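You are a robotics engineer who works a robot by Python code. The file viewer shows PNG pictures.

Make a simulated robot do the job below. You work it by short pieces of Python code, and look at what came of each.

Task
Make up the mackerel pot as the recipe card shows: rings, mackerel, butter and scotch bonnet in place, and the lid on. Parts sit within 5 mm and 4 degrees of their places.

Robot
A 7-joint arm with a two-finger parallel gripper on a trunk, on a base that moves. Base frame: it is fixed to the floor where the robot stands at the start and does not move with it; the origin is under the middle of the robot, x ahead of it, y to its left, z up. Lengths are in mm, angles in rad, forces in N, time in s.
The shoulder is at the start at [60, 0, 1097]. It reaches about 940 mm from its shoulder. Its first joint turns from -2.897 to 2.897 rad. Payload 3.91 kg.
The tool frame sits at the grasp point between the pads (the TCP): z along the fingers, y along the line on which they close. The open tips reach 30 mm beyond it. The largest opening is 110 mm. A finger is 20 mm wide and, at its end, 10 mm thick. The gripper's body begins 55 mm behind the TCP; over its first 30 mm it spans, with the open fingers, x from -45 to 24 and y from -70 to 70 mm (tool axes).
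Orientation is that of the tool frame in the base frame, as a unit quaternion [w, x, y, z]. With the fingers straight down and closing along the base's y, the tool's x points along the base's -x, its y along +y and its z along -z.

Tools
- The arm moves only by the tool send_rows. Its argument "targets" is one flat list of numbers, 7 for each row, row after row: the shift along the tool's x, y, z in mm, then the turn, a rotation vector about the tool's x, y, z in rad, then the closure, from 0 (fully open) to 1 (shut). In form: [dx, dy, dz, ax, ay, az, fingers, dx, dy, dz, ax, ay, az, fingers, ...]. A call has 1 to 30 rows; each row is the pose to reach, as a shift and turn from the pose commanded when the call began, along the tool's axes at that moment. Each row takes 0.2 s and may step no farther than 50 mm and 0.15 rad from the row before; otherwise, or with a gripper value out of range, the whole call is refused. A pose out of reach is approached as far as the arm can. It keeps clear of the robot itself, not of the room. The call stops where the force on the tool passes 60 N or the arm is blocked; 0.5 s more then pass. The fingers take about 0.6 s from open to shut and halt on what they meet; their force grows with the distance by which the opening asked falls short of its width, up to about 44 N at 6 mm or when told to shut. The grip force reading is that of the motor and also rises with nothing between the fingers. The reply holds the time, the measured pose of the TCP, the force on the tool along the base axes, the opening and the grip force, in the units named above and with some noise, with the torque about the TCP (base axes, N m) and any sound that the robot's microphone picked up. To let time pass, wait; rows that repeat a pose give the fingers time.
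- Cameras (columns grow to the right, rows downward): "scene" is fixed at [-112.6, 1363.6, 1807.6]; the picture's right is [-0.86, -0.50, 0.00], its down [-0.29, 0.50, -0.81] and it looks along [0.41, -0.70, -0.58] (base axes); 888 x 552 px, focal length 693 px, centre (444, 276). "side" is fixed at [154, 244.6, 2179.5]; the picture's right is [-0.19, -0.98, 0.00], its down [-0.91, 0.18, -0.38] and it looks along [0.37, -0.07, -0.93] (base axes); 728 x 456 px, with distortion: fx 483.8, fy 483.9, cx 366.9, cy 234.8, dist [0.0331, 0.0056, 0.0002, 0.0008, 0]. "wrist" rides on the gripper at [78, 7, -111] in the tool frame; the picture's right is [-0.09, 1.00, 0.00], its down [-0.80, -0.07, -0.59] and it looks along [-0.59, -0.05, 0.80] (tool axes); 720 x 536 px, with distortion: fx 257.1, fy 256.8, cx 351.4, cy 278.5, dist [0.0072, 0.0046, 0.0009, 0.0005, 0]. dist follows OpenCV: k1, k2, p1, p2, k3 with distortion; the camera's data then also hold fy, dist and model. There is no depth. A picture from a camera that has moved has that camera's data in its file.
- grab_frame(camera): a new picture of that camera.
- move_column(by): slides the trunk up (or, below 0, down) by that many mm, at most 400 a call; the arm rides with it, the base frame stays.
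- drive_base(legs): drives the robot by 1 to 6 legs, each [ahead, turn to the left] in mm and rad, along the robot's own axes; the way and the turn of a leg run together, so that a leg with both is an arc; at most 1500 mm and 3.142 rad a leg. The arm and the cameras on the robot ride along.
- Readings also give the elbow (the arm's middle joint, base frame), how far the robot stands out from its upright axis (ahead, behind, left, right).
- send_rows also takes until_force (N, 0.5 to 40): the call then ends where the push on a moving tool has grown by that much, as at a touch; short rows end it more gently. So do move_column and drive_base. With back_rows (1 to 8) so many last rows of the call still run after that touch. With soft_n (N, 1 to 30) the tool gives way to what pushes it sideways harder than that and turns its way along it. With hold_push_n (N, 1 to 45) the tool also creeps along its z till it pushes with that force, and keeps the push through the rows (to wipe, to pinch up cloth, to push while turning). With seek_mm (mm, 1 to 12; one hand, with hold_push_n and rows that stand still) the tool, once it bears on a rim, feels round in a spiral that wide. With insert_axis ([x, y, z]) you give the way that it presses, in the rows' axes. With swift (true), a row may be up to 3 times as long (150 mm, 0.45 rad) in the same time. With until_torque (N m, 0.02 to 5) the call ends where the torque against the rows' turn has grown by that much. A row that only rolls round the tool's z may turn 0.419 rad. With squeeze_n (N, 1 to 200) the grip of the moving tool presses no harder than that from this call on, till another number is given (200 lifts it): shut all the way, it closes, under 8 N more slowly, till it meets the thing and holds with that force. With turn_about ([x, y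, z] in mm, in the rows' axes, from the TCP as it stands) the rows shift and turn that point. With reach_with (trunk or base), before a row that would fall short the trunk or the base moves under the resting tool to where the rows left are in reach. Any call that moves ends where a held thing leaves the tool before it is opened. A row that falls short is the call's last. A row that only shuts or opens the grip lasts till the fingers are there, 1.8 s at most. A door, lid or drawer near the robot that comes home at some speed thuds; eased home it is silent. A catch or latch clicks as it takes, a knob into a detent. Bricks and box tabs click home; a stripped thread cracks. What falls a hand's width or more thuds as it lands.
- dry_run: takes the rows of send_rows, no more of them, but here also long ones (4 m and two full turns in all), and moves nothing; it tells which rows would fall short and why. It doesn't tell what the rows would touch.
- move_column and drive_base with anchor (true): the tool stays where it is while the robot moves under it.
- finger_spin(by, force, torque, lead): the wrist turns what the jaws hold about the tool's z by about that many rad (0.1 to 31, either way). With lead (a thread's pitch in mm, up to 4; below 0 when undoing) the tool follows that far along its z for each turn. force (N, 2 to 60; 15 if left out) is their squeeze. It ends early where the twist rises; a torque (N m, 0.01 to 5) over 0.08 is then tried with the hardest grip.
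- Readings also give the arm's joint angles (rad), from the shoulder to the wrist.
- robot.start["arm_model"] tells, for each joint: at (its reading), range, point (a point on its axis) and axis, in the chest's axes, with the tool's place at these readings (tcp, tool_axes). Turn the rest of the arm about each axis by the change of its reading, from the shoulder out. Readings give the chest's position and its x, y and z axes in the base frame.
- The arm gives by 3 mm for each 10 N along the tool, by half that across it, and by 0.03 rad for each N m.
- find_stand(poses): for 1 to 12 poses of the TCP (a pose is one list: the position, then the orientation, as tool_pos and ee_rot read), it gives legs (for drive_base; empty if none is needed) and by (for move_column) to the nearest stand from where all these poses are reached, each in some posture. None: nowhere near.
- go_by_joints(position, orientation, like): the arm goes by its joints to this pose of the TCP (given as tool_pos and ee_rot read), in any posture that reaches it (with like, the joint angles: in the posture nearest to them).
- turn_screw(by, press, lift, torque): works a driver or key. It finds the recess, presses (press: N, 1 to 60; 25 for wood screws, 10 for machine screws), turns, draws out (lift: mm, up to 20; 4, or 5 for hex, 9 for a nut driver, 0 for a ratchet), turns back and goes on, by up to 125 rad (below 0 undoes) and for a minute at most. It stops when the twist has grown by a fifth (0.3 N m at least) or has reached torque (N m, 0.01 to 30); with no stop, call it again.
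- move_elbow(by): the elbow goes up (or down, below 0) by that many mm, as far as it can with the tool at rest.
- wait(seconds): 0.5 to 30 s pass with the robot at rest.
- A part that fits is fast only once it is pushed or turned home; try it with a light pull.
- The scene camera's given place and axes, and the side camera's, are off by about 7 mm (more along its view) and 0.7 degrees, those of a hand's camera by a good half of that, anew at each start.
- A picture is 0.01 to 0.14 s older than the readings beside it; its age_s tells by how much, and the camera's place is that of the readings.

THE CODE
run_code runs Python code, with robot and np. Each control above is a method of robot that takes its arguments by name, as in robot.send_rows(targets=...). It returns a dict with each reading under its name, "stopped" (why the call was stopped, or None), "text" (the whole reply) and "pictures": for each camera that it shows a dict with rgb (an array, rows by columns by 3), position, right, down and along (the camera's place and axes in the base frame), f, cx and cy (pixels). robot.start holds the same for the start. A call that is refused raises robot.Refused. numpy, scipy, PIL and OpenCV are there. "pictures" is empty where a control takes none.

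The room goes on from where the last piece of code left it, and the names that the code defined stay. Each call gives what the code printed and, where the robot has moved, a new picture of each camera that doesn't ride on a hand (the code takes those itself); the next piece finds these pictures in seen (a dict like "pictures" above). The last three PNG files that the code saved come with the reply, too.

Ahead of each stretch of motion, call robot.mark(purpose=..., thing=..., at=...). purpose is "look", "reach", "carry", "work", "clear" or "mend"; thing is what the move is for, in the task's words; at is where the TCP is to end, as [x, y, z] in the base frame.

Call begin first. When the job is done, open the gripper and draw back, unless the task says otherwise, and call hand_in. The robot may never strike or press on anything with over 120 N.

Request:
begin()

```text
The code runs in /workdir/runs/start0.
time: 0.0
tool_pos: [237.4, -382.9, 1106.8]
ee_rot: [0.0, 0.0, 1.0, 0.0]
contact_force: [-0.2, 0.6, 0.5]
moment: [-0.01, -0.03, 0.0]
gripper_width: 110.0
gripper_force: 0.1
joint angles: [0.969, 0.182, -0.187, 1.953, 0.04, 1.012, -1.175]
elbow: [111.9, -91.6, 1462.3]
trunk travel left (down, up): [-542.0, 68.0]
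robot x, y, heading: [0.7, -2.8, 0.002]
stands out: [289.0, 250.0, 258.0, 452.0]
chest position: [-0.2, 0.3, 1098.4]
chest axes: [[1.0, 0.0, 0.0], [0.0, 1.0, 0.0], [0.0, 0.0, 1.0]]
at 0 s; pictures: scene, side
```

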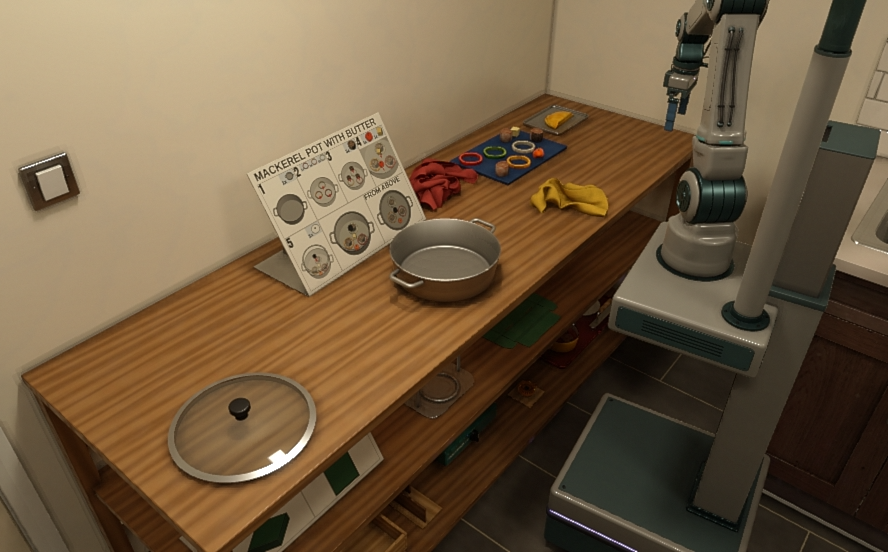

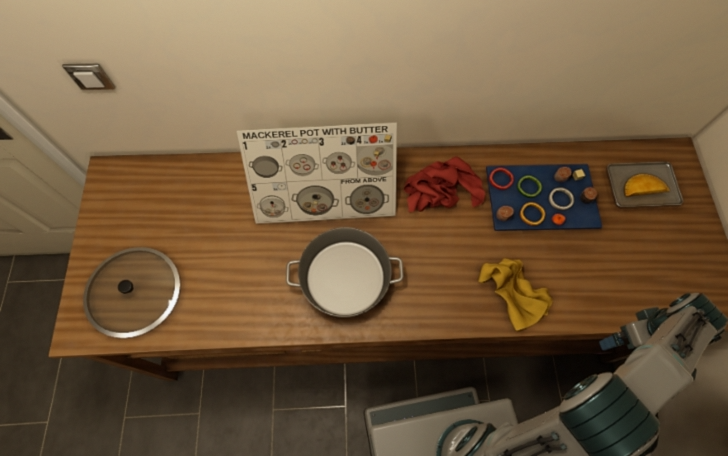

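```python
from PIL import Image
import cv2
print(robot.start.keys())
print(robot.start['arm_model'])
P=robot.start['pictures']
for k,v in P.items(): print(k,{a:(b if a!='rgb' else b.shape) for a,b in v.items()})
def crop(im,box,s,name):
    x0,y0,x1,y1=box
    c=cv2.resize(im[y0:y1,x0:x1],None,fx=s,fy=s,interpolation=cv2.INTER_CUBIC)
    Image.fromarray(c).save(name)
crop(P['scene']['rgb'],(240,100,440,300),5,'a.png')
crop(P['side']['rgb'],(230,115,410,230),6,'b.png')
w=robot.grab_frame(camera='wrist')
print(w.keys())
print(w['text'])
Image.fromarray(w['pictures']['wrist']['rgb']).save('c.png')
```

```text
dict_keys(['stopped', 'text', 'time', 'tool_pos', 'ee_rot', 'contact_force', 'moment', 'gripper_width', 'gripper_force', 'joint angles', 'elbow', 'trunk travel left (down, up)', 'robot x, y, heading', 'stands out', 'chest position', 'chest axes', 'pictures', 'arm_model'])
{'at': [0.96883, 0.18082, -0.18727, 1.95233, 0.03962, 1.01194, -1.17426], 'range': [[-2.86234, 2.86234], [-1.46608, 2.05949], [-2.56563, 2.56563], [0.03491, 2.56563], [-2.86234, 2.86234], [-2.00713, 2.00713], [-3.00197, 3.00197]], 'point': [[60.0, 0.0, -159.9], [60.0, 0.0, 0.1], [71.6, -16.8, 112.2], [113.6, -90.3, 367.2], [159.4, -195.8, 339.9], [237.3, -382.0, 213.7], [237.3, -382.0, 143.7]], 'axis': [[0.0, 0.0, -1.0], [0.8242, 0.5663, 0.0], [0.1018, -0.1481, 0.9837], [0.9135, 0.4054, -0.0335], [0.3276, -0.7821, -0.5301], [0.9224, 0.3863, 0.0001], [0.0001, 0.0, -1.0]], 'slides': [False, False, False, False, False, False, False], 'tcp': [237.4, -382.0, 8.7], 'tool_axes': [[-1.0, -0.0001, -0.0001], [-0.0001, 1.0, 0.0], [0.0001, 0.0, -1.0]]}
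scene {'position': array([-112.6, 1363.6, 1807.6]), 'right': array([-0.8643, -0.5031,  0.    ]), 'down': array([-0.292 ,  0.5017, -0.8143]), 'along': array([ 0.4096, -0.7037, -0.5805]), 'f': 693.1, 'cx': 444.0, 'cy': 276.0, 'age_s': 0.041, 'rgb': (552, 888, 3)}
wrist {'position': array([ 158.7, -375.3, 1217.1]), 'right': array([8.90e-02, 9.96e-01, 8.00e-04]), 'down': array([ 0.8001, -0.072 ,  0.5955]), 'along': array([ 0.5932, -0.0524, -0.8035]), 'f': 257.1, 'cx': 351.4, 'cy': 278.5, 'fy': 256.8, 'dist': array([0.0072, 0.0046, 0.0009, 0.0005, 0.    ]), 'model': 'radial', 'age_s': 0.038, 'rgb': (536, 720, 3)}
side {'position': array([ 154. ,  244.6, 2179.5]), 'right': array([-0.193 , -0.9812,  0.    ]), 'down': array([-0.9076,  0.1785, -0.38  ]), 'along': array([ 0.3728, -0.0733, -0.925 ]), 'f': 483.8, 'cx': 366.9, 'cy': 234.8, 'fy': 483.9, 'dist': array([0.0331, 0.0056, 0.0002, 0.0008, 0.    ]), 'model': 'radial', 'age_s': 0.037, 'rgb': (456, 728, 3)}
dict_keys(['stopped', 'text', 'taken', 'pictures'])
taken
at 0 s; pictures: a.png, b.png, c.png
```

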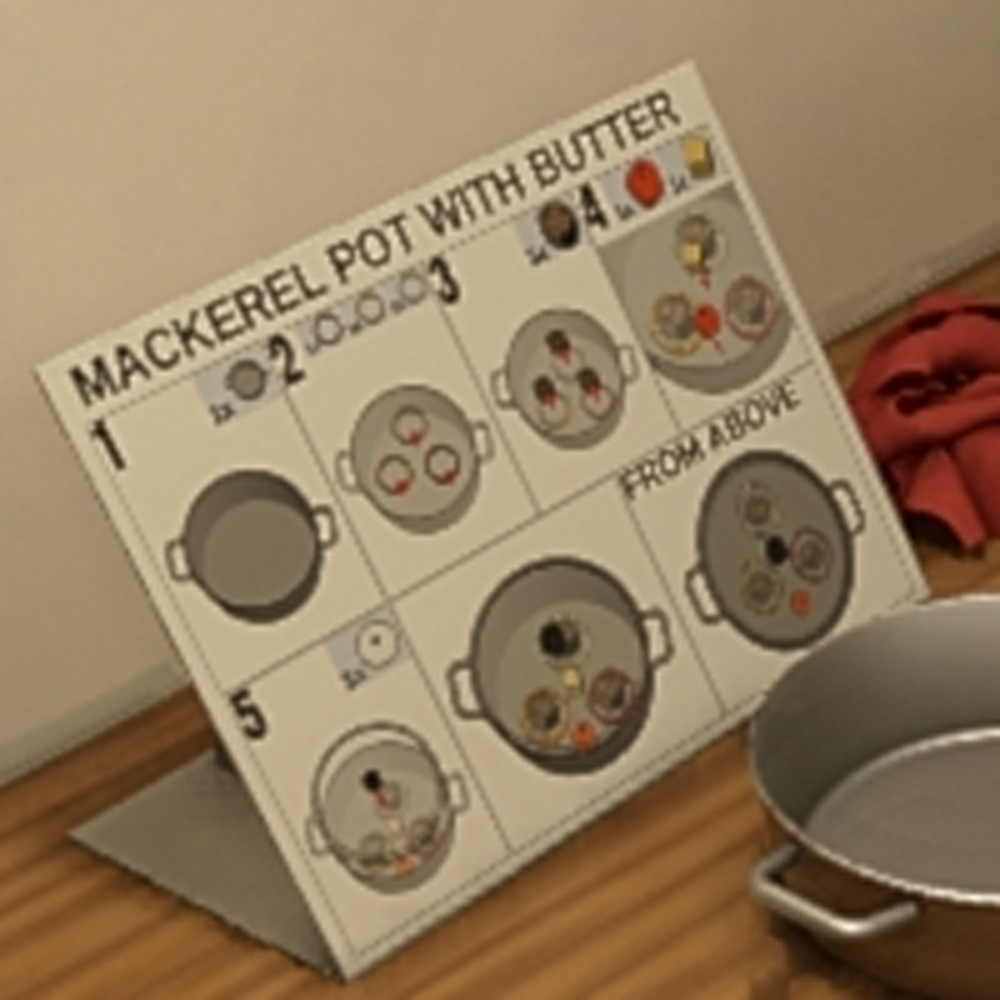

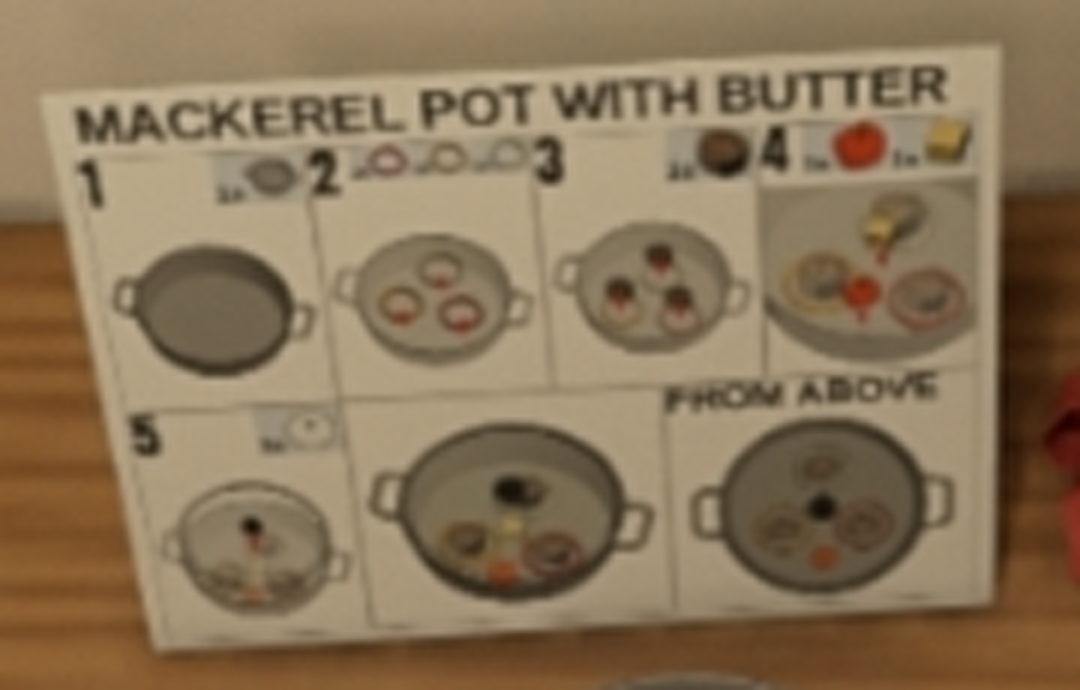

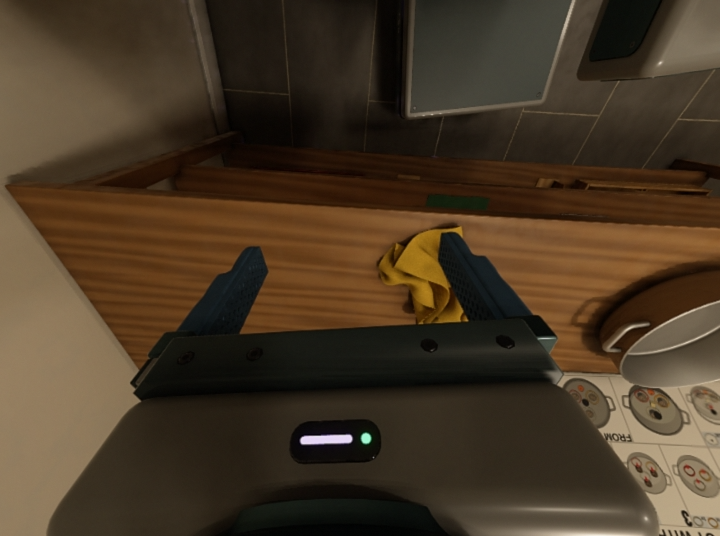

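```python
def ray(cam,u,v):
    fy=cam.get('fy',cam['f'])
    K=np.array([[cam['f'],0,cam['cx']],[0,fy,cam['cy']],[0,0,1.]])
    d=np.array(cam.get('dist',np.zeros(5)),float)
    p=cv2.undistortPoints(np.array([[[u,v]]],float),K,d)[0,0]
    r=p[0]*np.array(cam['right'])+p[1]*np.array(cam['down'])+np.array(cam['along'])
    return np.array(cam['position'],float),r/np.linalg.norm(r)
def proj(cam,X):
    X=np.atleast_2d(X)-np.array(cam['position'])
    R=np.array([cam['right'],cam['down'],cam['along']])
    c=X@R.T
    fy=cam.get('fy',cam['f'])
    K=np.array([[cam['f'],0,cam['cx']],[0,fy,cam['cy']],[0,0,1.]])
    d=np.array(cam.get('dist',np.zeros(5)),float)
    p,_=cv2.projectPoints(c.astype(float),np.zeros(3),np.zeros(3),K,d)
    return p[:,0]
def onz(cam,u,v,z):
    o,r=ray(cam,u,v); return o+r*(z-o[2])/r[2]
def tri(obs):
    A=np.zeros((3,3));b=np.zeros(3);rs=[]
    for cam,u,v in obs:
        o,r=ray(cam,u,v);M=np.eye(3)-np.outer(r,r);A+=M;b+=M@o;rs.append((o,M))
    X=np.linalg.solve(A,b)
    return X,[round(float(np.linalg.norm(M@(X-o))),1) for o,M in rs]
np.set_printoptions(precision=1,suppress=True)
S=P['scene'];D=P['side']
def avg(cam,n=8):
    fr=[robot.grab_frame(camera=cam)['pictures'][cam] for i in range(n)]
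    c=dict(fr[-1]); c['rgb']=np.mean([f['rgb'].astype(float) for f in fr],0).round().astype(np.uint8)
    for k in ['position','right','down','along']: c[k]=np.mean([f[k] for f in fr],0)
    return c
S=avg('scene');D=avg('side');W0=avg('wrist')
crop(S['rgb'],(440,100,600,200),7,'a.png')
crop(D['rgb'],(475,150,615,240),8,'b.png')
for n,a,b in [('knob',(239,405),(125,286)),('cardTL',(247,172),(237,131)),('cardTR',(379,112),(396.5,122.5)),('cardBL',(309,296),(256,223.5)),('tab far-left',(22,376),(90,156)),('butter',(515,130),(579,174)),('bonnet',(538,153),(559,219)),('red',(470,158),(501,178)),('yellow',(518,161),(532,213))]:
    print(n,tri([(S,*a),(D,*b)]))
```

```text
knob (array([634.7, 805. , 921.1]), [6.2, 6.2])
cardTL (array([ 916. ,  430.4, 1135.9]), [2.5, 2.5])
cardTR (array([ 857.8,   26.7, 1140.3]), [4.8, 4.8])
cardBL (array([771.7, 451.8, 876.6]), [5.2, 5.2])
tab far-left (array([1098.7,  927.3,  869.8]), [7.0, 7.0])
butter (array([ 724.5, -505.7,  920.3]), [6.1, 6.1])
bonnet (array([ 600.3, -403.5,  913.1]), [6.2, 6.2])
red (array([ 763.5, -283.9,  907.4]), [5.3, 5.3])
yellow (array([ 634.9, -337.8,  906.7]), [6.8, 6.8])
at 0 s; pictures: a.png, b.png
```

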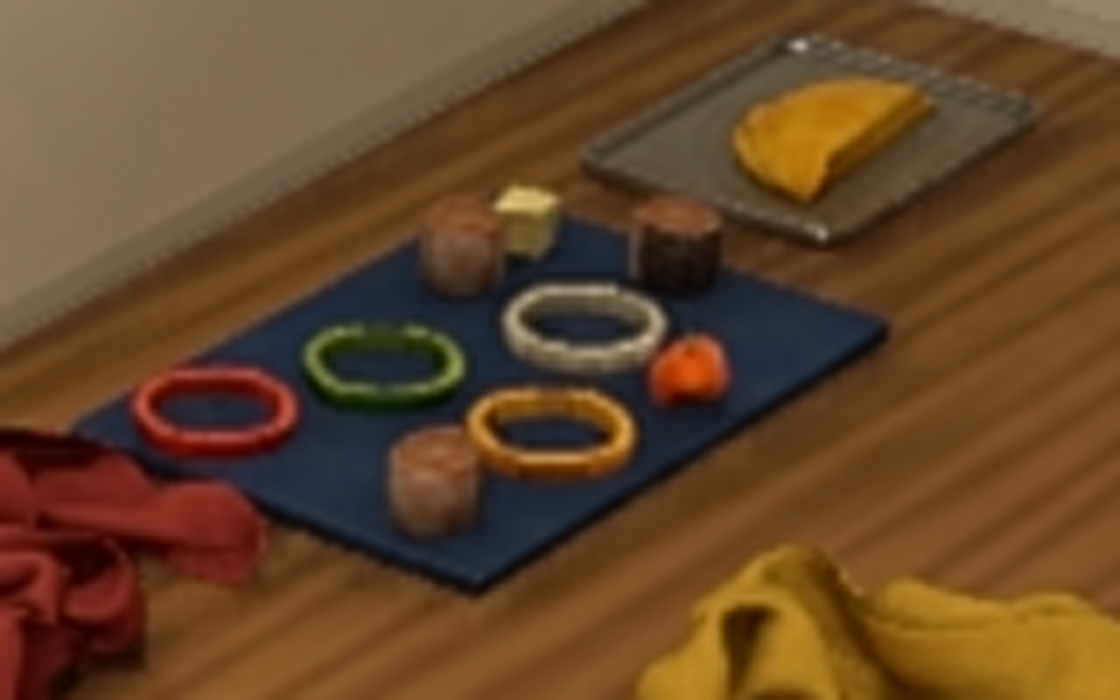

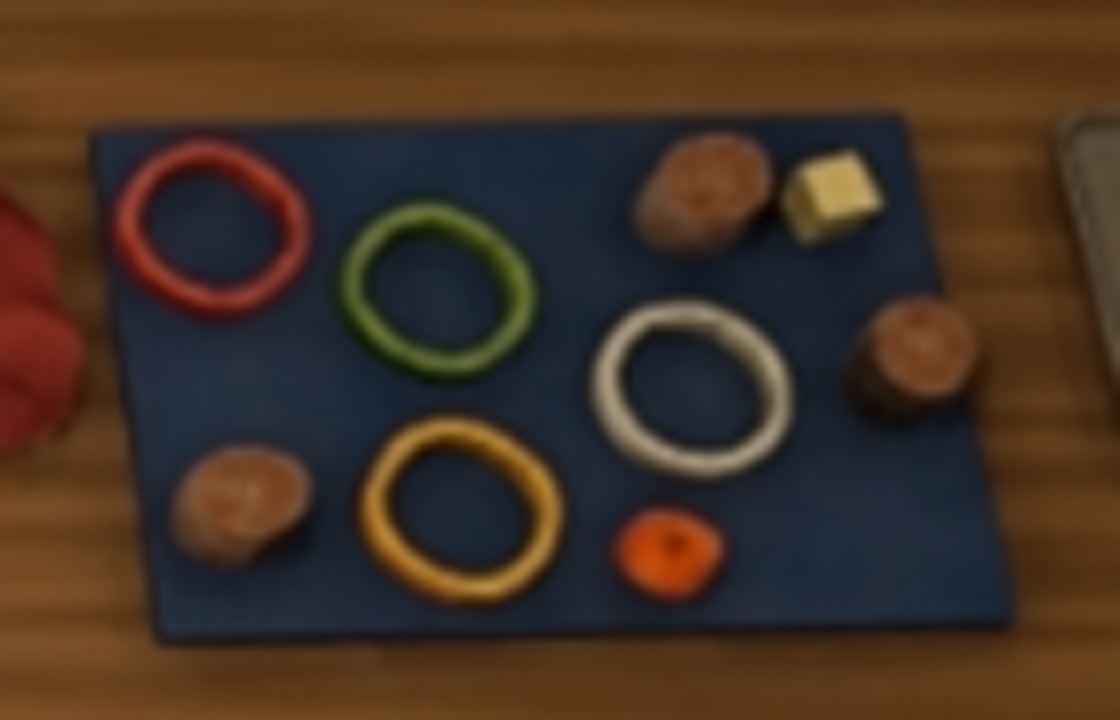

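```python
crop(S['rgb'],(375,205,520,315),8,'a.png')
crop(D['rgb'],(275,215,415,330),8,'b.png')
crop(S['rgb'],(640,10,760,140),8,'c.png')
print(proj(S,[[237.4,-382.9-55,1076.8],[237.4,-382.9+55,1076.8]]),proj(D,[[237.4,-382.9-55,1076.8],[237.4,-382.9+55,1076.8]]))
```

```text
[[672.  120.8]
 [660.3 135.7]] [[658.5 333.6]
 [611.2 342.8]]
at 0 s; pictures: a.png, b.png, c.png
```

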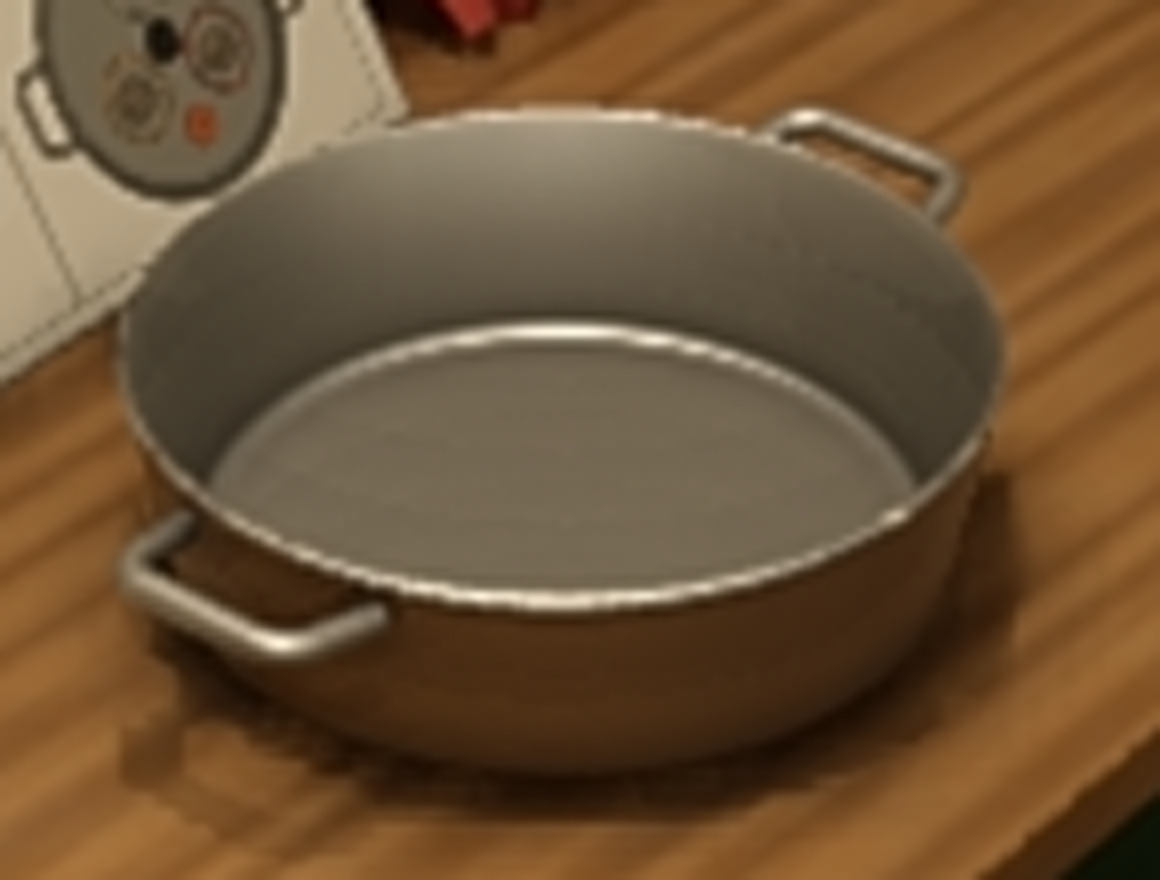

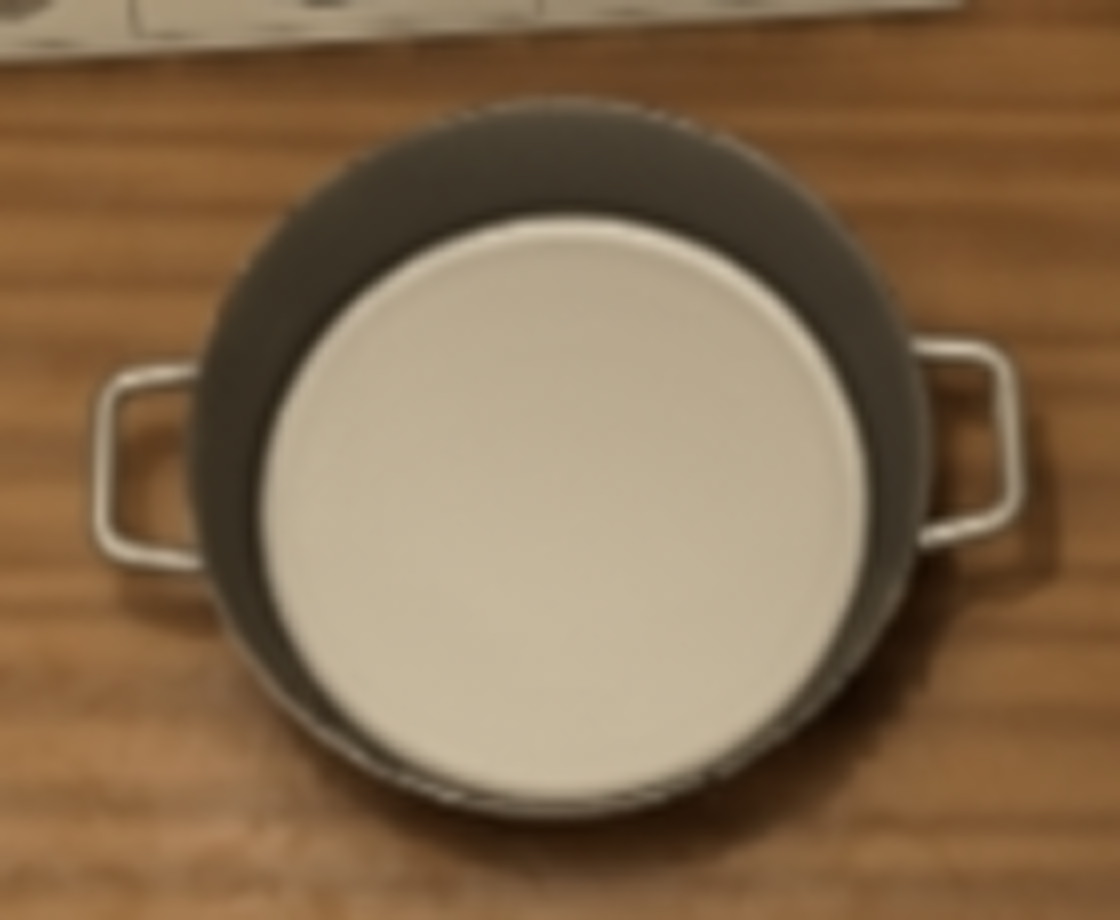

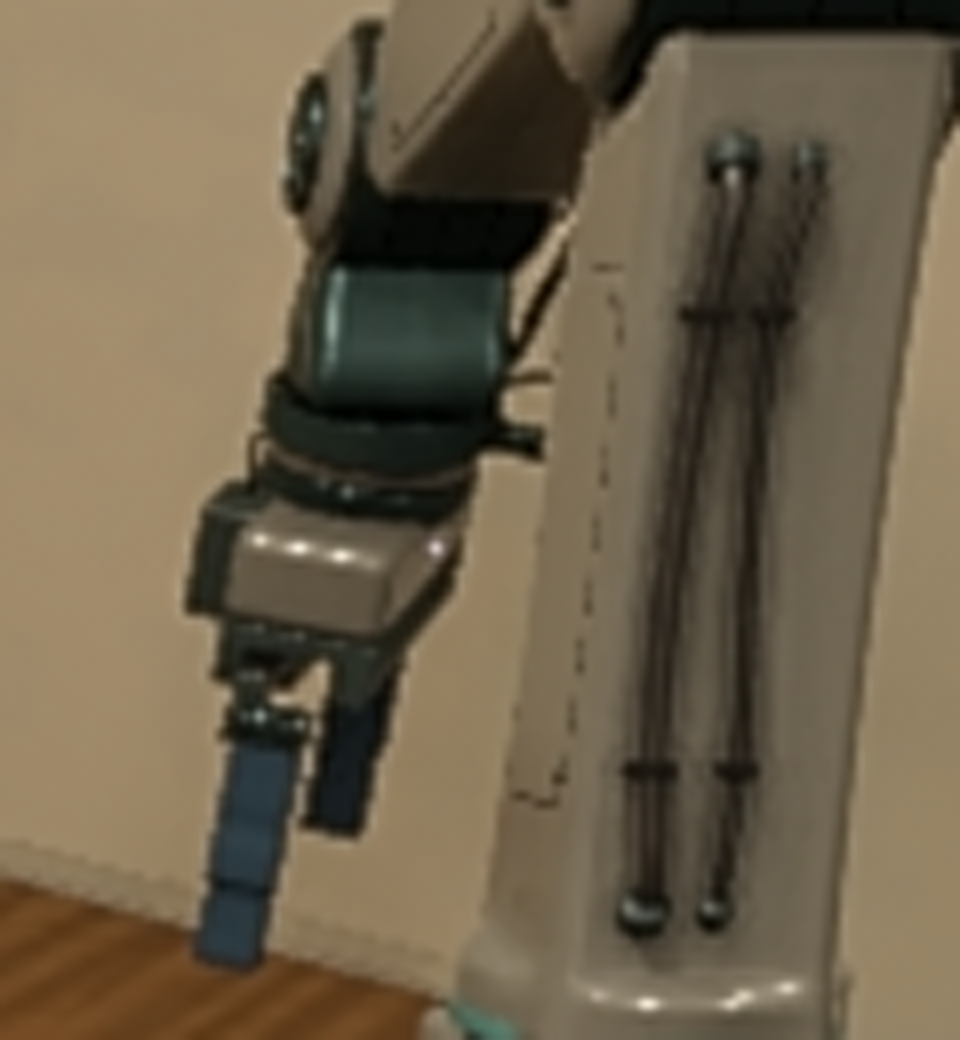

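```python
crop(D['rgb'],(585,295,705,385),8,'a.png')
crop(W0['rgb'],(540,240,720,536),4,'b.png')
crop(W0['rgb'],(200,200,560,380),3,'c.png')
```

```text
at 0 s; pictures: a.png, b.png, c.png
```

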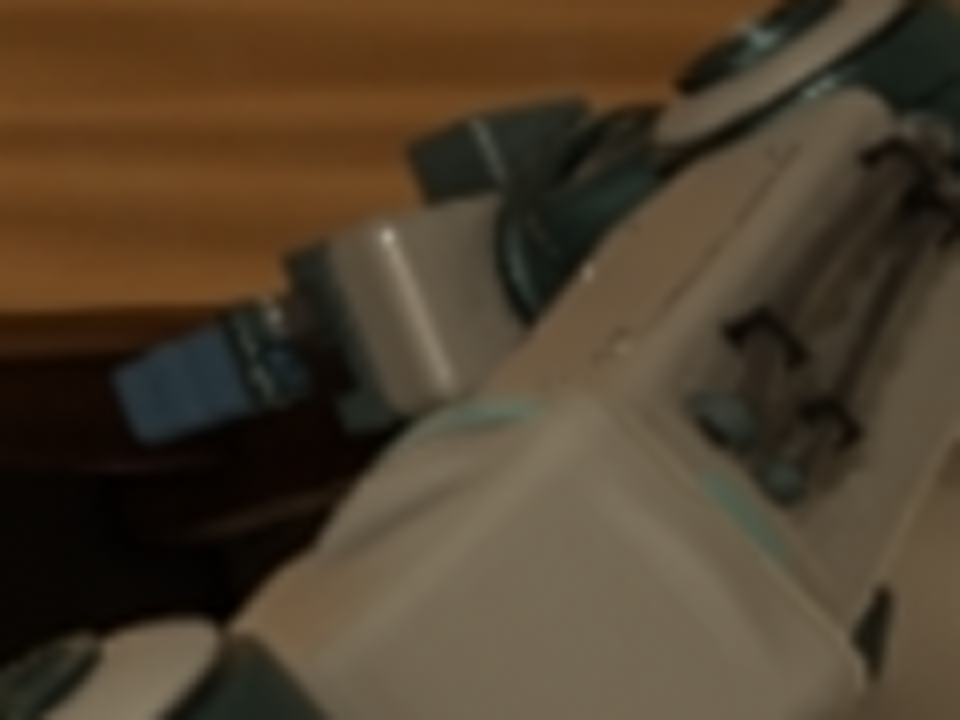

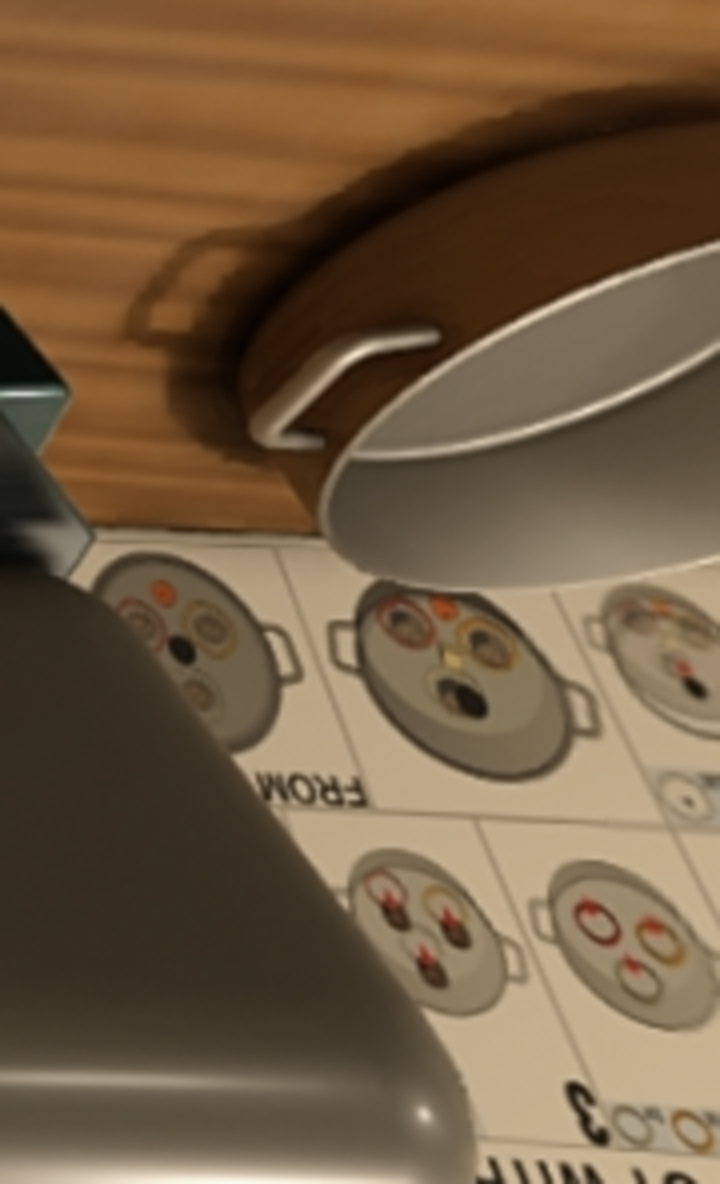

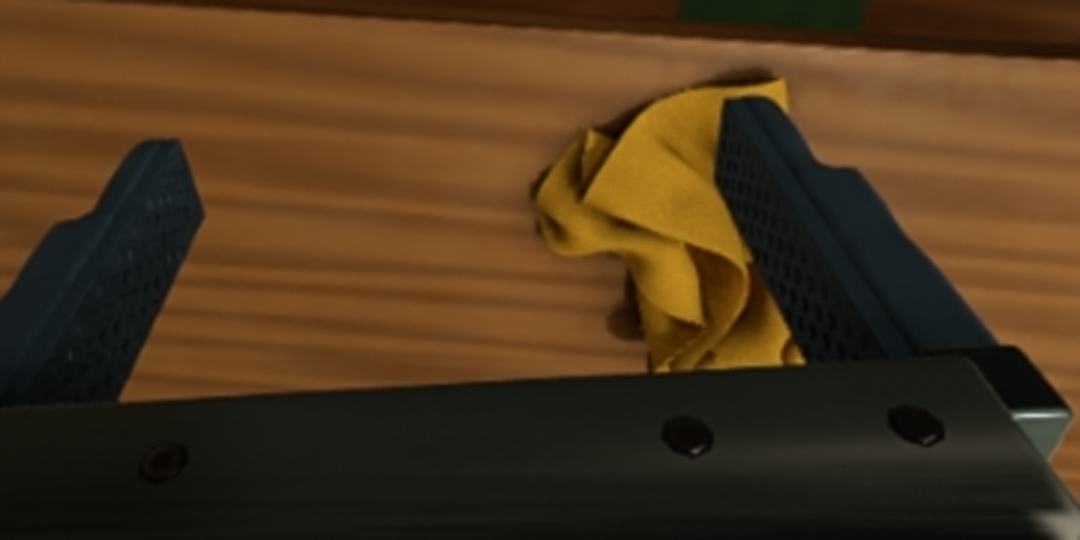

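```python
from scipy.spatial.transform import Rotation as Rot
from scipy.optimize import least_squares
def q2R(q): return Rot.from_quat([q[1],q[2],q[3],q[0]]).as_matrix()
def R2q(R):
    q=Rot.from_matrix(R).as_quat(); return [q[3],q[0],q[1],q[2]]
def cp(x,y,x0,y0,s): return (x0+(x+.5)/s-.5, y0+(y+.5)/s-.5)
def corr(cam,p):
    # p: shift (camera axes) mm, rotvec (camera axes) deg
    R=np.array([cam['right'],cam['down'],cam['along']]).T
    U,_,Vt=np.linalg.svd(R);R=U@Vt
    c=dict(cam); c['position']=np.array(cam['position'])+R@p[:3]
    R2=R@Rot.from_rotvec(np.radians(p[3:6])).as_matrix()
    c['right'],c['down'],c['along']=R2.T
    return c
T0=np.array([237.4,-382.5,1106.9]);R0=q2R([0,0,1,0])
sa=lambda x,y:cp(x,y,375,205,8); db=lambda x,y:cp(x,y,275,215,8); wb=lambda x,y:cp(x,y,540,240,4); wc=lambda x,y:cp(x,y,200,200,3)
s5=lambda x,y:cp(x,y,240,100,5); d6=lambda x,y:cp(x,y,230,115,6); s7=lambda x,y:cp(x,y,440,100,7); d8=lambda x,y:cp(x,y,475,150,8)
OBS={
'hRn':{'S':sa(952,182),'D':db(1012,512),'W0':wb(355,348)},
'hRf':{'S':sa(810,120),'D':db(998,352),'W0':wb(265,432)},
'hLn':{'S':sa(285,648),'D':db(108,545)},
'hLf':{'S':sa(135,568),'D':db(108,388)},
'cKnob':{'S':sa(162,40),'D':d6(822,507),'W0':wb(181,649)},
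'cBon':{'S':sa(201,123),'D':d6(824,557),'W0':wb(163,594)},
'cTL':{'S':s5(33,366),'D':d6(42,97)},
'cTR':{'S':s5(692,61),'D':d6(1000,45)},
'cBL':{'S':s5(347,980),'D':d6(155,653)},
'cBR':{'S':sa(408,113),'D':d6(995,603)},
'cloth':{'S':(606,215),'D':(517,330),'W0':wc(785,79)},
'butter':{'S':s7(528,200),'D':d8(842,185)},
'm1':{'S':s7(436,450),'D':d8(252,490)},
'm2':{'S':s7(464,218),'D':d8(717,176)},
'm3':{'S':s7(678,214),'D':d8(925,344)},
'brdNL':{'S':s7(480,580),'D':d8(160,634)},
'brdNR':{'S':s7(888,320),'D':d8(1014,620)},
'red':{'S':s7(215,404),'D':d8(215,226)},
'yel':{'S':s7(552,424),'D':d8(465,505)},
'whi':{'S':s7(586,320),'D':d8(695,384)},
'tabFL':{'S':(22,376),'D':(90,156)},
'knob':{'S':(239,405),'D':(124.5,286)},
}
FIX=[('S',T0+[0,65,-30],cp(228,965,640,10,8)),('S',T0+[0,-55,-30],cp(331,832,640,10,8)),('D',T0+[0,65,-30],cp(128,410,585,295,8)),
 ('W0',T0+[-10,-55,-30],wc(179,139)),('W0',T0+[10,-55,-30],wc(204,214)),('W0',T0+[-10,55,-30],wc(724,100)),('W0',T0+[10,55,-30],wc(716,178))]
CAM={'S':S,'D':D,'W0':W0}
names=list(OBS)
X0=np.array([tri([(CAM[c],*uv) for c,uv in OBS[n].items()])[0] for n in names])
def cams(x): return {c:corr(CAM[c],x[0:6] if c=='S' else x[6:12] if c=='D' else x[12:18]) for c in CAM}
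def res(x):
    C=cams(x);X=x[18:].reshape(-1,3);r=[]
    for n,Xi in zip(names,X):
        for c,uv in OBS[n].items(): r+=list((proj(C[c],Xi)[0]-uv)/0.5)
    for c,Xi,uv in FIX: r+=list((proj(C[c],Xi)[0]-uv)/0.7)
    r+=list(x[:18]/np.array([5,5,8,.5,.5,.5]*2+[3,3,4,.3,.3,.3]))
    return np.array(r)
sol=least_squares(res,np.r_[np.zeros(18),X0.ravel()],loss='soft_l1')
np.set_printoptions(precision=2,suppress=True)
print(sol.x[:18].reshape(3,6),sol.cost)
C=cams(sol.x);PT=dict(zip(names,sol.x[18:].reshape(-1,3)))
for n in names: print(n,PT[n],[ (proj(C[c],PT[n])[0]-uv).round(1) for c,uv in OBS[n].items()])
for c,Xi,uv in FIX: print(c,proj(C[c],Xi)[0]-uv, proj(CAM[c],Xi)[0]-uv)
```

```text
[[-3.64  0.27  6.44 -0.47 -0.48  0.01]
 [ 0.71  0.72 -3.7   0.19  0.4  -0.41]
 [-0.13 -3.84 -1.07  0.04  0.25 -0.14]] 15.713990640947847
hRn [523.06  66.37 908.88] [array([ 0.2, -0.1]), array([-0.4,  0.1]), array([-0.1,  0.1])]
hRf [578.65  57.26 908.73] [array([-0.4,  0.1]), array([0.3, 0.8]), array([-0. ,  0.2])]
hLn [568.23 371.05 911.4 ] [array([-0., -0.]), array([0. , 0.1])]
hLf [622.57 363.39 913.62] [array([-0.3, -0.1]), array([0.2, 0.4])]
cKnob [782.78 111.21 904.1 ] [array([-0. ,  0.2]), array([ 0.2, -0.1]), array([0.1, 0. ])]
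cBon [768.03 112.93 879.03] [array([0. , 0.1]), array([ 0.2, -0.2]), array([ 0.1, -0.1])]
cTL [ 939.71  430.29 1111.55] [array([0.3, 0.2]), array([-0.2, -0.4])]
cTR [ 889.46   12.65 1109.78] [array([-0.3, -0.1]), array([0.1, 0.3])]
cBL [791.23 449.85 849.95] [array([0.1, 0.1]), array([-0.1, -0.2])]
cBR [741.58  30.32 847.5 ] [array([0.2, 0.1]), array([-0.1, -0.2])]
cloth [ 336.44 -222.25  854.21] [array([-0.6, -1.4]), array([-0.2,  0.1]), array([-0.1, -0.4])]
butter [ 763.73 -552.93  875.6 ] [array([0., 0.]), array([-0., -0.])]
m1 [ 677.89 -288.76  884.99] [array([0.2, 0.1]), array([-0.1, -0.2])]
m2 [ 772.06 -502.37  884.5 ] [array([-0., -0.]), array([0., 0.])]
m3 [ 688.94 -553.45  885.07] [array([0.1, 0. ]), array([-0. , -0.1])]
brdNL [ 638.51 -250.75  853.09] [array([-0.2, -0.1]), array([0.1, 0.2])]
brdNR [ 587.14 -564.08  852.34] [array([0.3, 0.1]), array([-0.1, -0.3])]
red [ 797.39 -316.5   864.67] [array([0.2, 0.1]), array([-0.1, -0.2])]
yel [ 665.06 -374.14  863.49] [array([-0., -0.]), array([0., 0.])]
whi [ 697.52 -476.08  862.67] [array([-0.1, -0. ]), array([0. , 0.1])]
tabFL [1118.56  934.09  845.64] [array([-0.2, -0.1]), array([0.2, 0.3])]
knob [646.86 808.09 899.73] [array([0.1, 0. ]), array([-0.1, -0.2])]
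S [0.02 0.06] [-8.97  7.  ]
S [0.13 0.17] [-8.94  7.27]
D [0.2  0.14] [ 6.22 -2.16]
W0 [-0.14 -0.48] [ 0.22 -6.9 ]
W0 [0.56 1.12] [ 1.07 -4.73]
W0 [ 0.31 -1.57] [ 1.89 -8.93]
W0 [-0.89  0.93] [ 0.68 -5.68]
at 0 s; pictures: none, as the robot has not moved
```

```python
for c,uv in [('D',(50,356)),('D',(300,347)),('D',(600,335)),('W0',(6,186)),('W0',(300,209)),('W0',(700,235)),('S',(215,551)),('S',(460,342)),('S',(620,210)),('D',(692,137)),('S',(546,94))]:
    print('table',c,uv,onz(C[c],*uv,846))
for n,o in [('baseFL',[('S',549,492),('D',365,410)]),('baseFR',[('S',607,394),('D',474,387),('W0',402,118)]),('trunkFR',[('S',667,222),('D',510,399),('W0',578,75)])]:
    print(n,tri([(C[c],u,v) for c,u,v in o]))
print('cabinet foot',[onz(C['S'],*uv,0) for uv in [(765,490),(888,540)]])
print('counter edge',[onz(C['S'],*uv,900) for uv in [(838,262),(888,280)]])
def Rdown(yaw,tilt=0):
    # yaw: heading of the tool's -x (forward); tilt leans the fingers forward
    return Rot.from_euler('z',yaw,degrees=True).as_matrix()@Rot.from_euler('y',-tilt,degrees=True).as_matrix()@R0
poses=[list(p)+R2q(Rdown(y)) for p,y in [((797,-316,885),0),((772,-502,890),0),((764,-553,885),0),((689,-553,890),0),((635,205,880),0),((560,270,880),0),((764,-553,980),0),((635,205,1000),0)]]
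print(robot.find_stand(poses=poses))
print(robot.find_stand(poses=[[647,808,915]+R2q(Rdown(0)),[573,214,990]+R2q(Rdown(0))]))
crop(S['rgb'],(520,180,888,552),3,'a.png')
```

```text
table D (50, 356) [ 507.95 1020.71  846.  ]
table D (300, 347) [403.26 368.78 846.  ]
table D (600, 335) [ 283.62 -443.95  846.  ]
table W0 (6, 186) [ 227.77 -857.78  846.  ]
table W0 (300, 209) [ 292.59 -462.55  846.  ]
table W0 (700, 235) [389.82 149.97 846.  ]
table S (215, 551) [ 507.61 1016.82  846.  ]
table S (460, 342) [421.45 411.36 846.  ]
table S (620, 210) [ 312.67 -273.87  846.  ]
table D (692, 137) [ 834.98 -966.88  846.  ]
table S (546, 94) [ 825.38 -944.54  846.  ]
baseFL (array([244.96, 218.02, 241.95]), [5.3, 5.3])
baseFR (array([ 244.64, -213.89,  232.52]), [2.0, 2.8, 3.1])
trunkFR (array([ 165.88, -150.06,  905.94]), [12.0, 15.5, 10.3])
cabinet foot [array([-268.81, -302.85,   -0.  ]), array([-607.47, -300.84,    0.  ])]
counter edge [array([-215.43, -206.23,  900.  ]), array([-317.48, -185.63,  900.  ])]
{'stopped': None, 'text': 'legs: None\nby: None', 'legs': None, 'by': None, 'pictures': {}}
{'stopped': None, 'text': 'legs: [[0.0, 1.25], [474.3, 0.0], [0.0, -1.25]]\nby: 0.0', 'legs': [[0.0, 1.25], [474.3, 0.0], [0.0, -1.25]], 'by': 0.0, 'pictures': {}}
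at 0 s; pictures: scene, side, a.png
```

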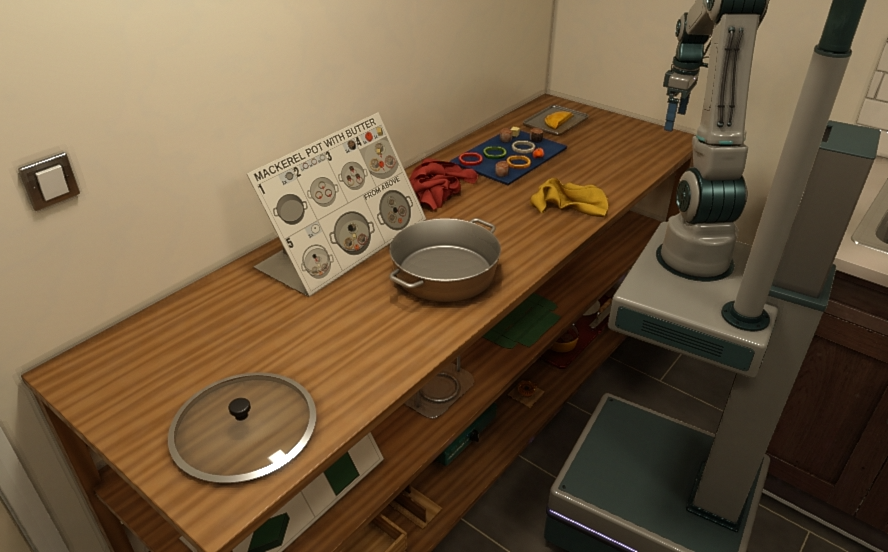

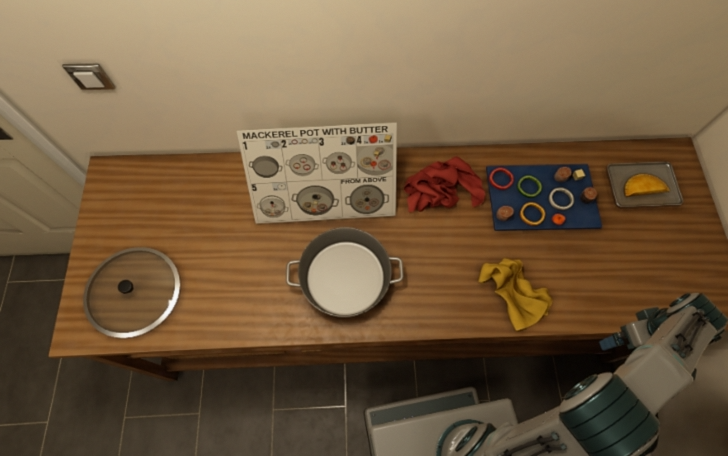

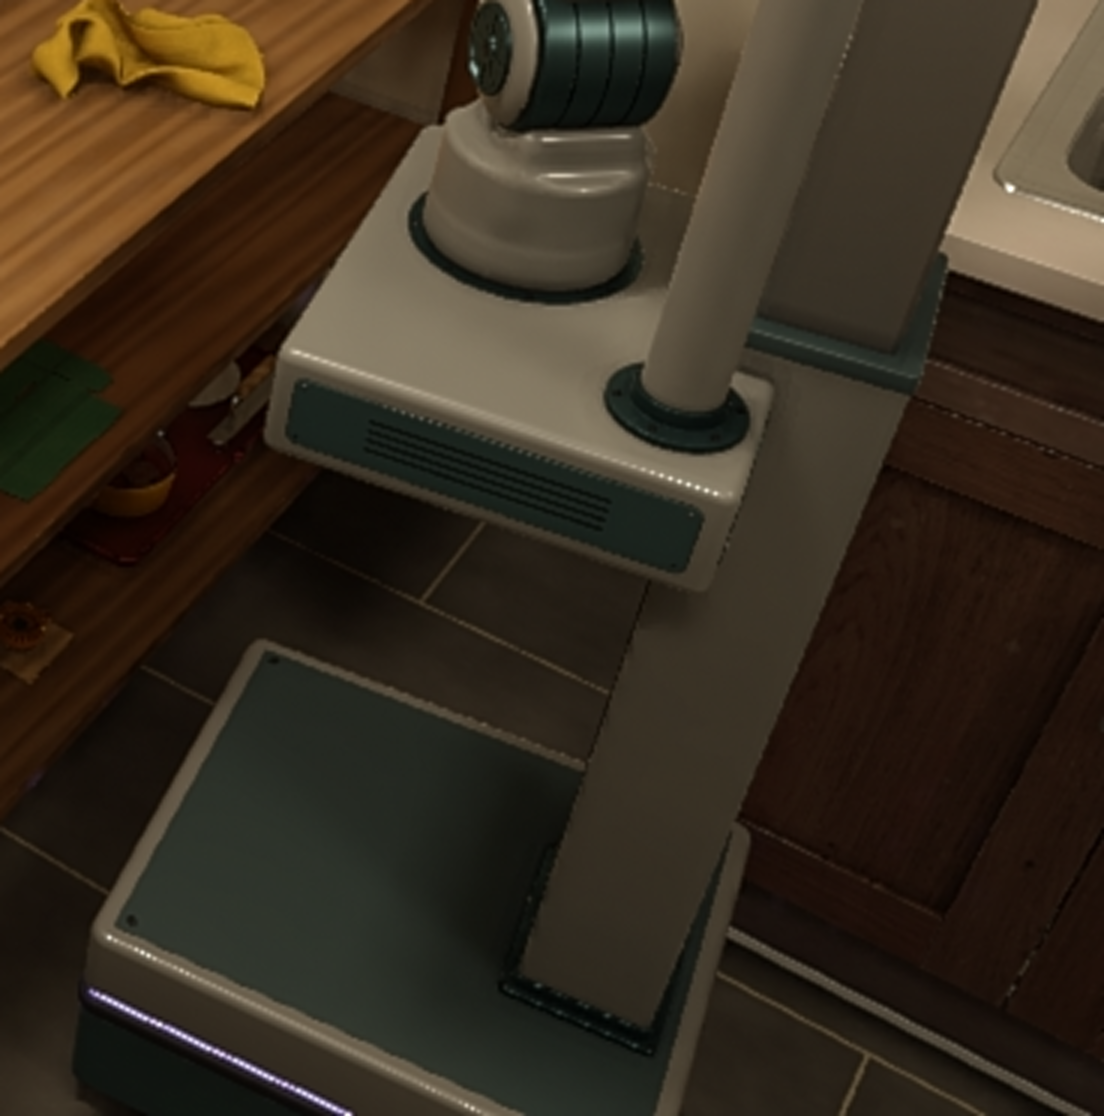

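```python
def gam(im,g=0.55): return (255*(im/255.)**g).astype(np.uint8)
crop(gam(W0['rgb']),(0,0,720,260),2,'a.png')
crop(gam(S['rgb']),(660,0,888,552),2.2,'b.png')
crop(gam(D['rgb']),(0,320,728,456),2,'c.png')
th=np.radians(-8.5);UV=np.array([[np.cos(th),np.sin(th)],[-np.sin(th),np.cos(th)]])
uv_=lambda X:np.r_[UV@np.array(X)[:2],X[2]]
for p in [(762.7,490.7),(883,550),(720,413),(716,430),(735,375)]: print(p,uv_(onz(C['S'],*p,0)))
for p in [(768,454),(888,510)]: print('door',p,uv_(onz(C['S'],*p,100)))
for p in [(835,260),(888,273),(852,200),(860,130)]: print('counter',p,uv_(onz(C['S'],*p,900)))
for p in [(200,0),(300,0),(400,0),(225,135)]: print('W',p,uv_(onz(C['W0'],*p,0)))
```

```text
(762.7, 490.7) [-216.44 -332.18    0.  ]
(883, 550) [-552.54 -343.24    0.  ]
(720, 413) [   8.75 -564.43    0.  ]
(716, 430) [ -10.   -480.68    0.  ]
(735, 375) [  37.08 -782.65    0.  ]
door (768, 454) [-188.02 -386.49  100.  ]
door (888, 510) [-520.73 -397.04  100.  ]
counter (835, 260) [-175.08 -240.05  900.  ]
counter (888, 273) [-280.57 -259.39  900.  ]
counter (852, 200) [-133.73 -558.55  900.  ]
counter (860, 130) [  -39.48 -1041.65   900.  ]
W (200, 0) [  18.67 -846.74    0.  ]
W (300, 0) [  -5.07 -525.55    0.  ]
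W (400, 0) [ -25.71 -202.37    0.  ]
W (225, 135) [ 398.96 -857.66    0.  ]
at 0 s; pictures: a.png, b.png, c.png
```

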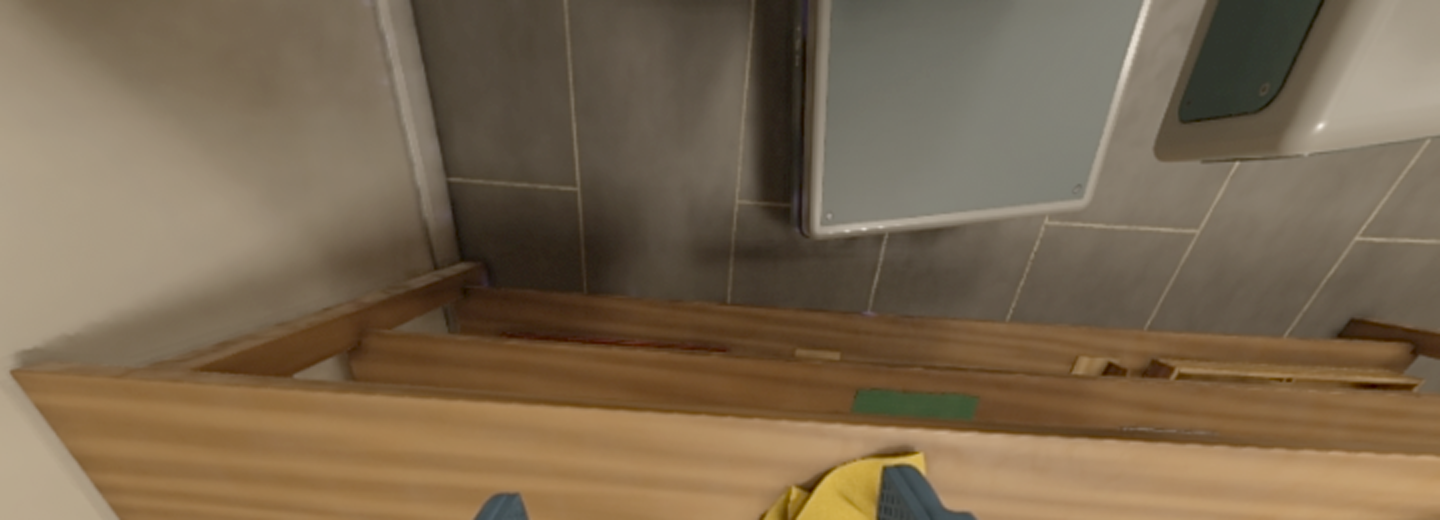

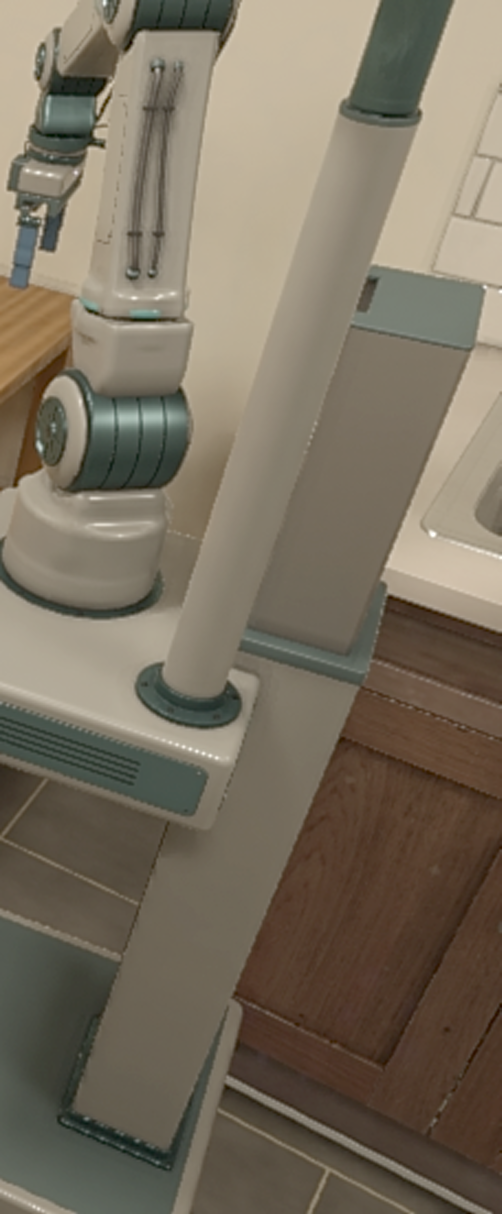

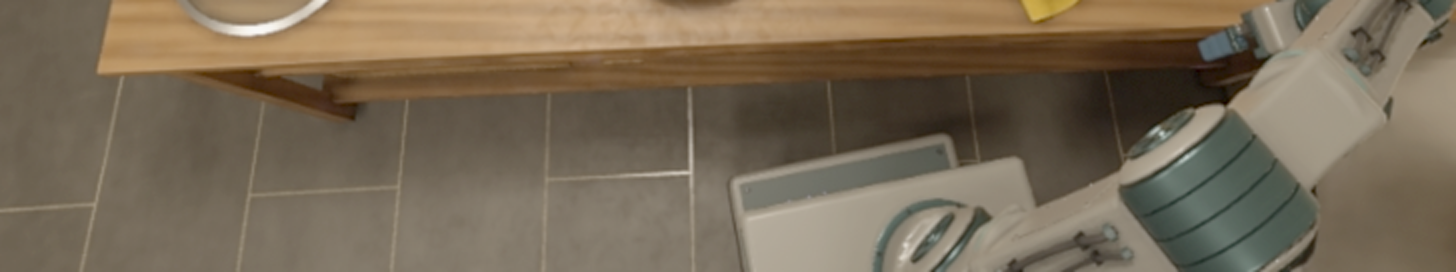

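```python
crop(gam(S['rgb']),(420,220,700,520),4,'a.png')
def rayuz(c,p):
    o,r=ray(C[c],*p); o=uv_(o); r=uv_(r); return o,r
for nm,c,p in [('low','W0',(350,150.5)),('up','W0',(350,176)),('low','D',(300,320+92/2)),('up','D',(300,320+68/2))]:
    o,r=rayuz(c,p); print(nm,c,[(z,round(o[0]+r[0]*(z-o[2])/r[2])) for z in (0,100,150,200,300,500,600)])
print('leg foot D',uv_(onz(C['D'],177,320+121/2,0)),'W',uv_(onz(C['W0'],241,131,0)),uv_(onz(C['W0'],676,160,0)))
for p in [(857,122),(866,80),(880,42)]:
    o,r=rayuz('S',p); print('tile edge',o+r*(-870-o[1])/r[1])
```

```text
low W0 [(0, 423), (100, 406), (150, 397), (200, 388), (300, 370), (500, 335), (600, 317)]
up W0 [(0, 528), (100, 502), (150, 489), (200, 476), (300, 449), (500, 397), (600, 371)]
low D [(0, 408), (100, 395), (150, 388), (200, 381), (300, 368), (500, 341), (600, 327)]
up D [(0, 460), (100, 444), (150, 436), (200, 428), (300, 412), (500, 380), (600, 365)]
leg foot D [ 371.62 1050.48    0.  ] W [ 379.86 -788.94    0.  ] [ 383.05 1067.77    0.  ]
tile edge [ -44.27 -870.    986.  ]
tile edge [ -29.08 -870.   1106.35]
tile edge [ -29.71 -870.   1211.49]
at 0 s; pictures: a.png
```

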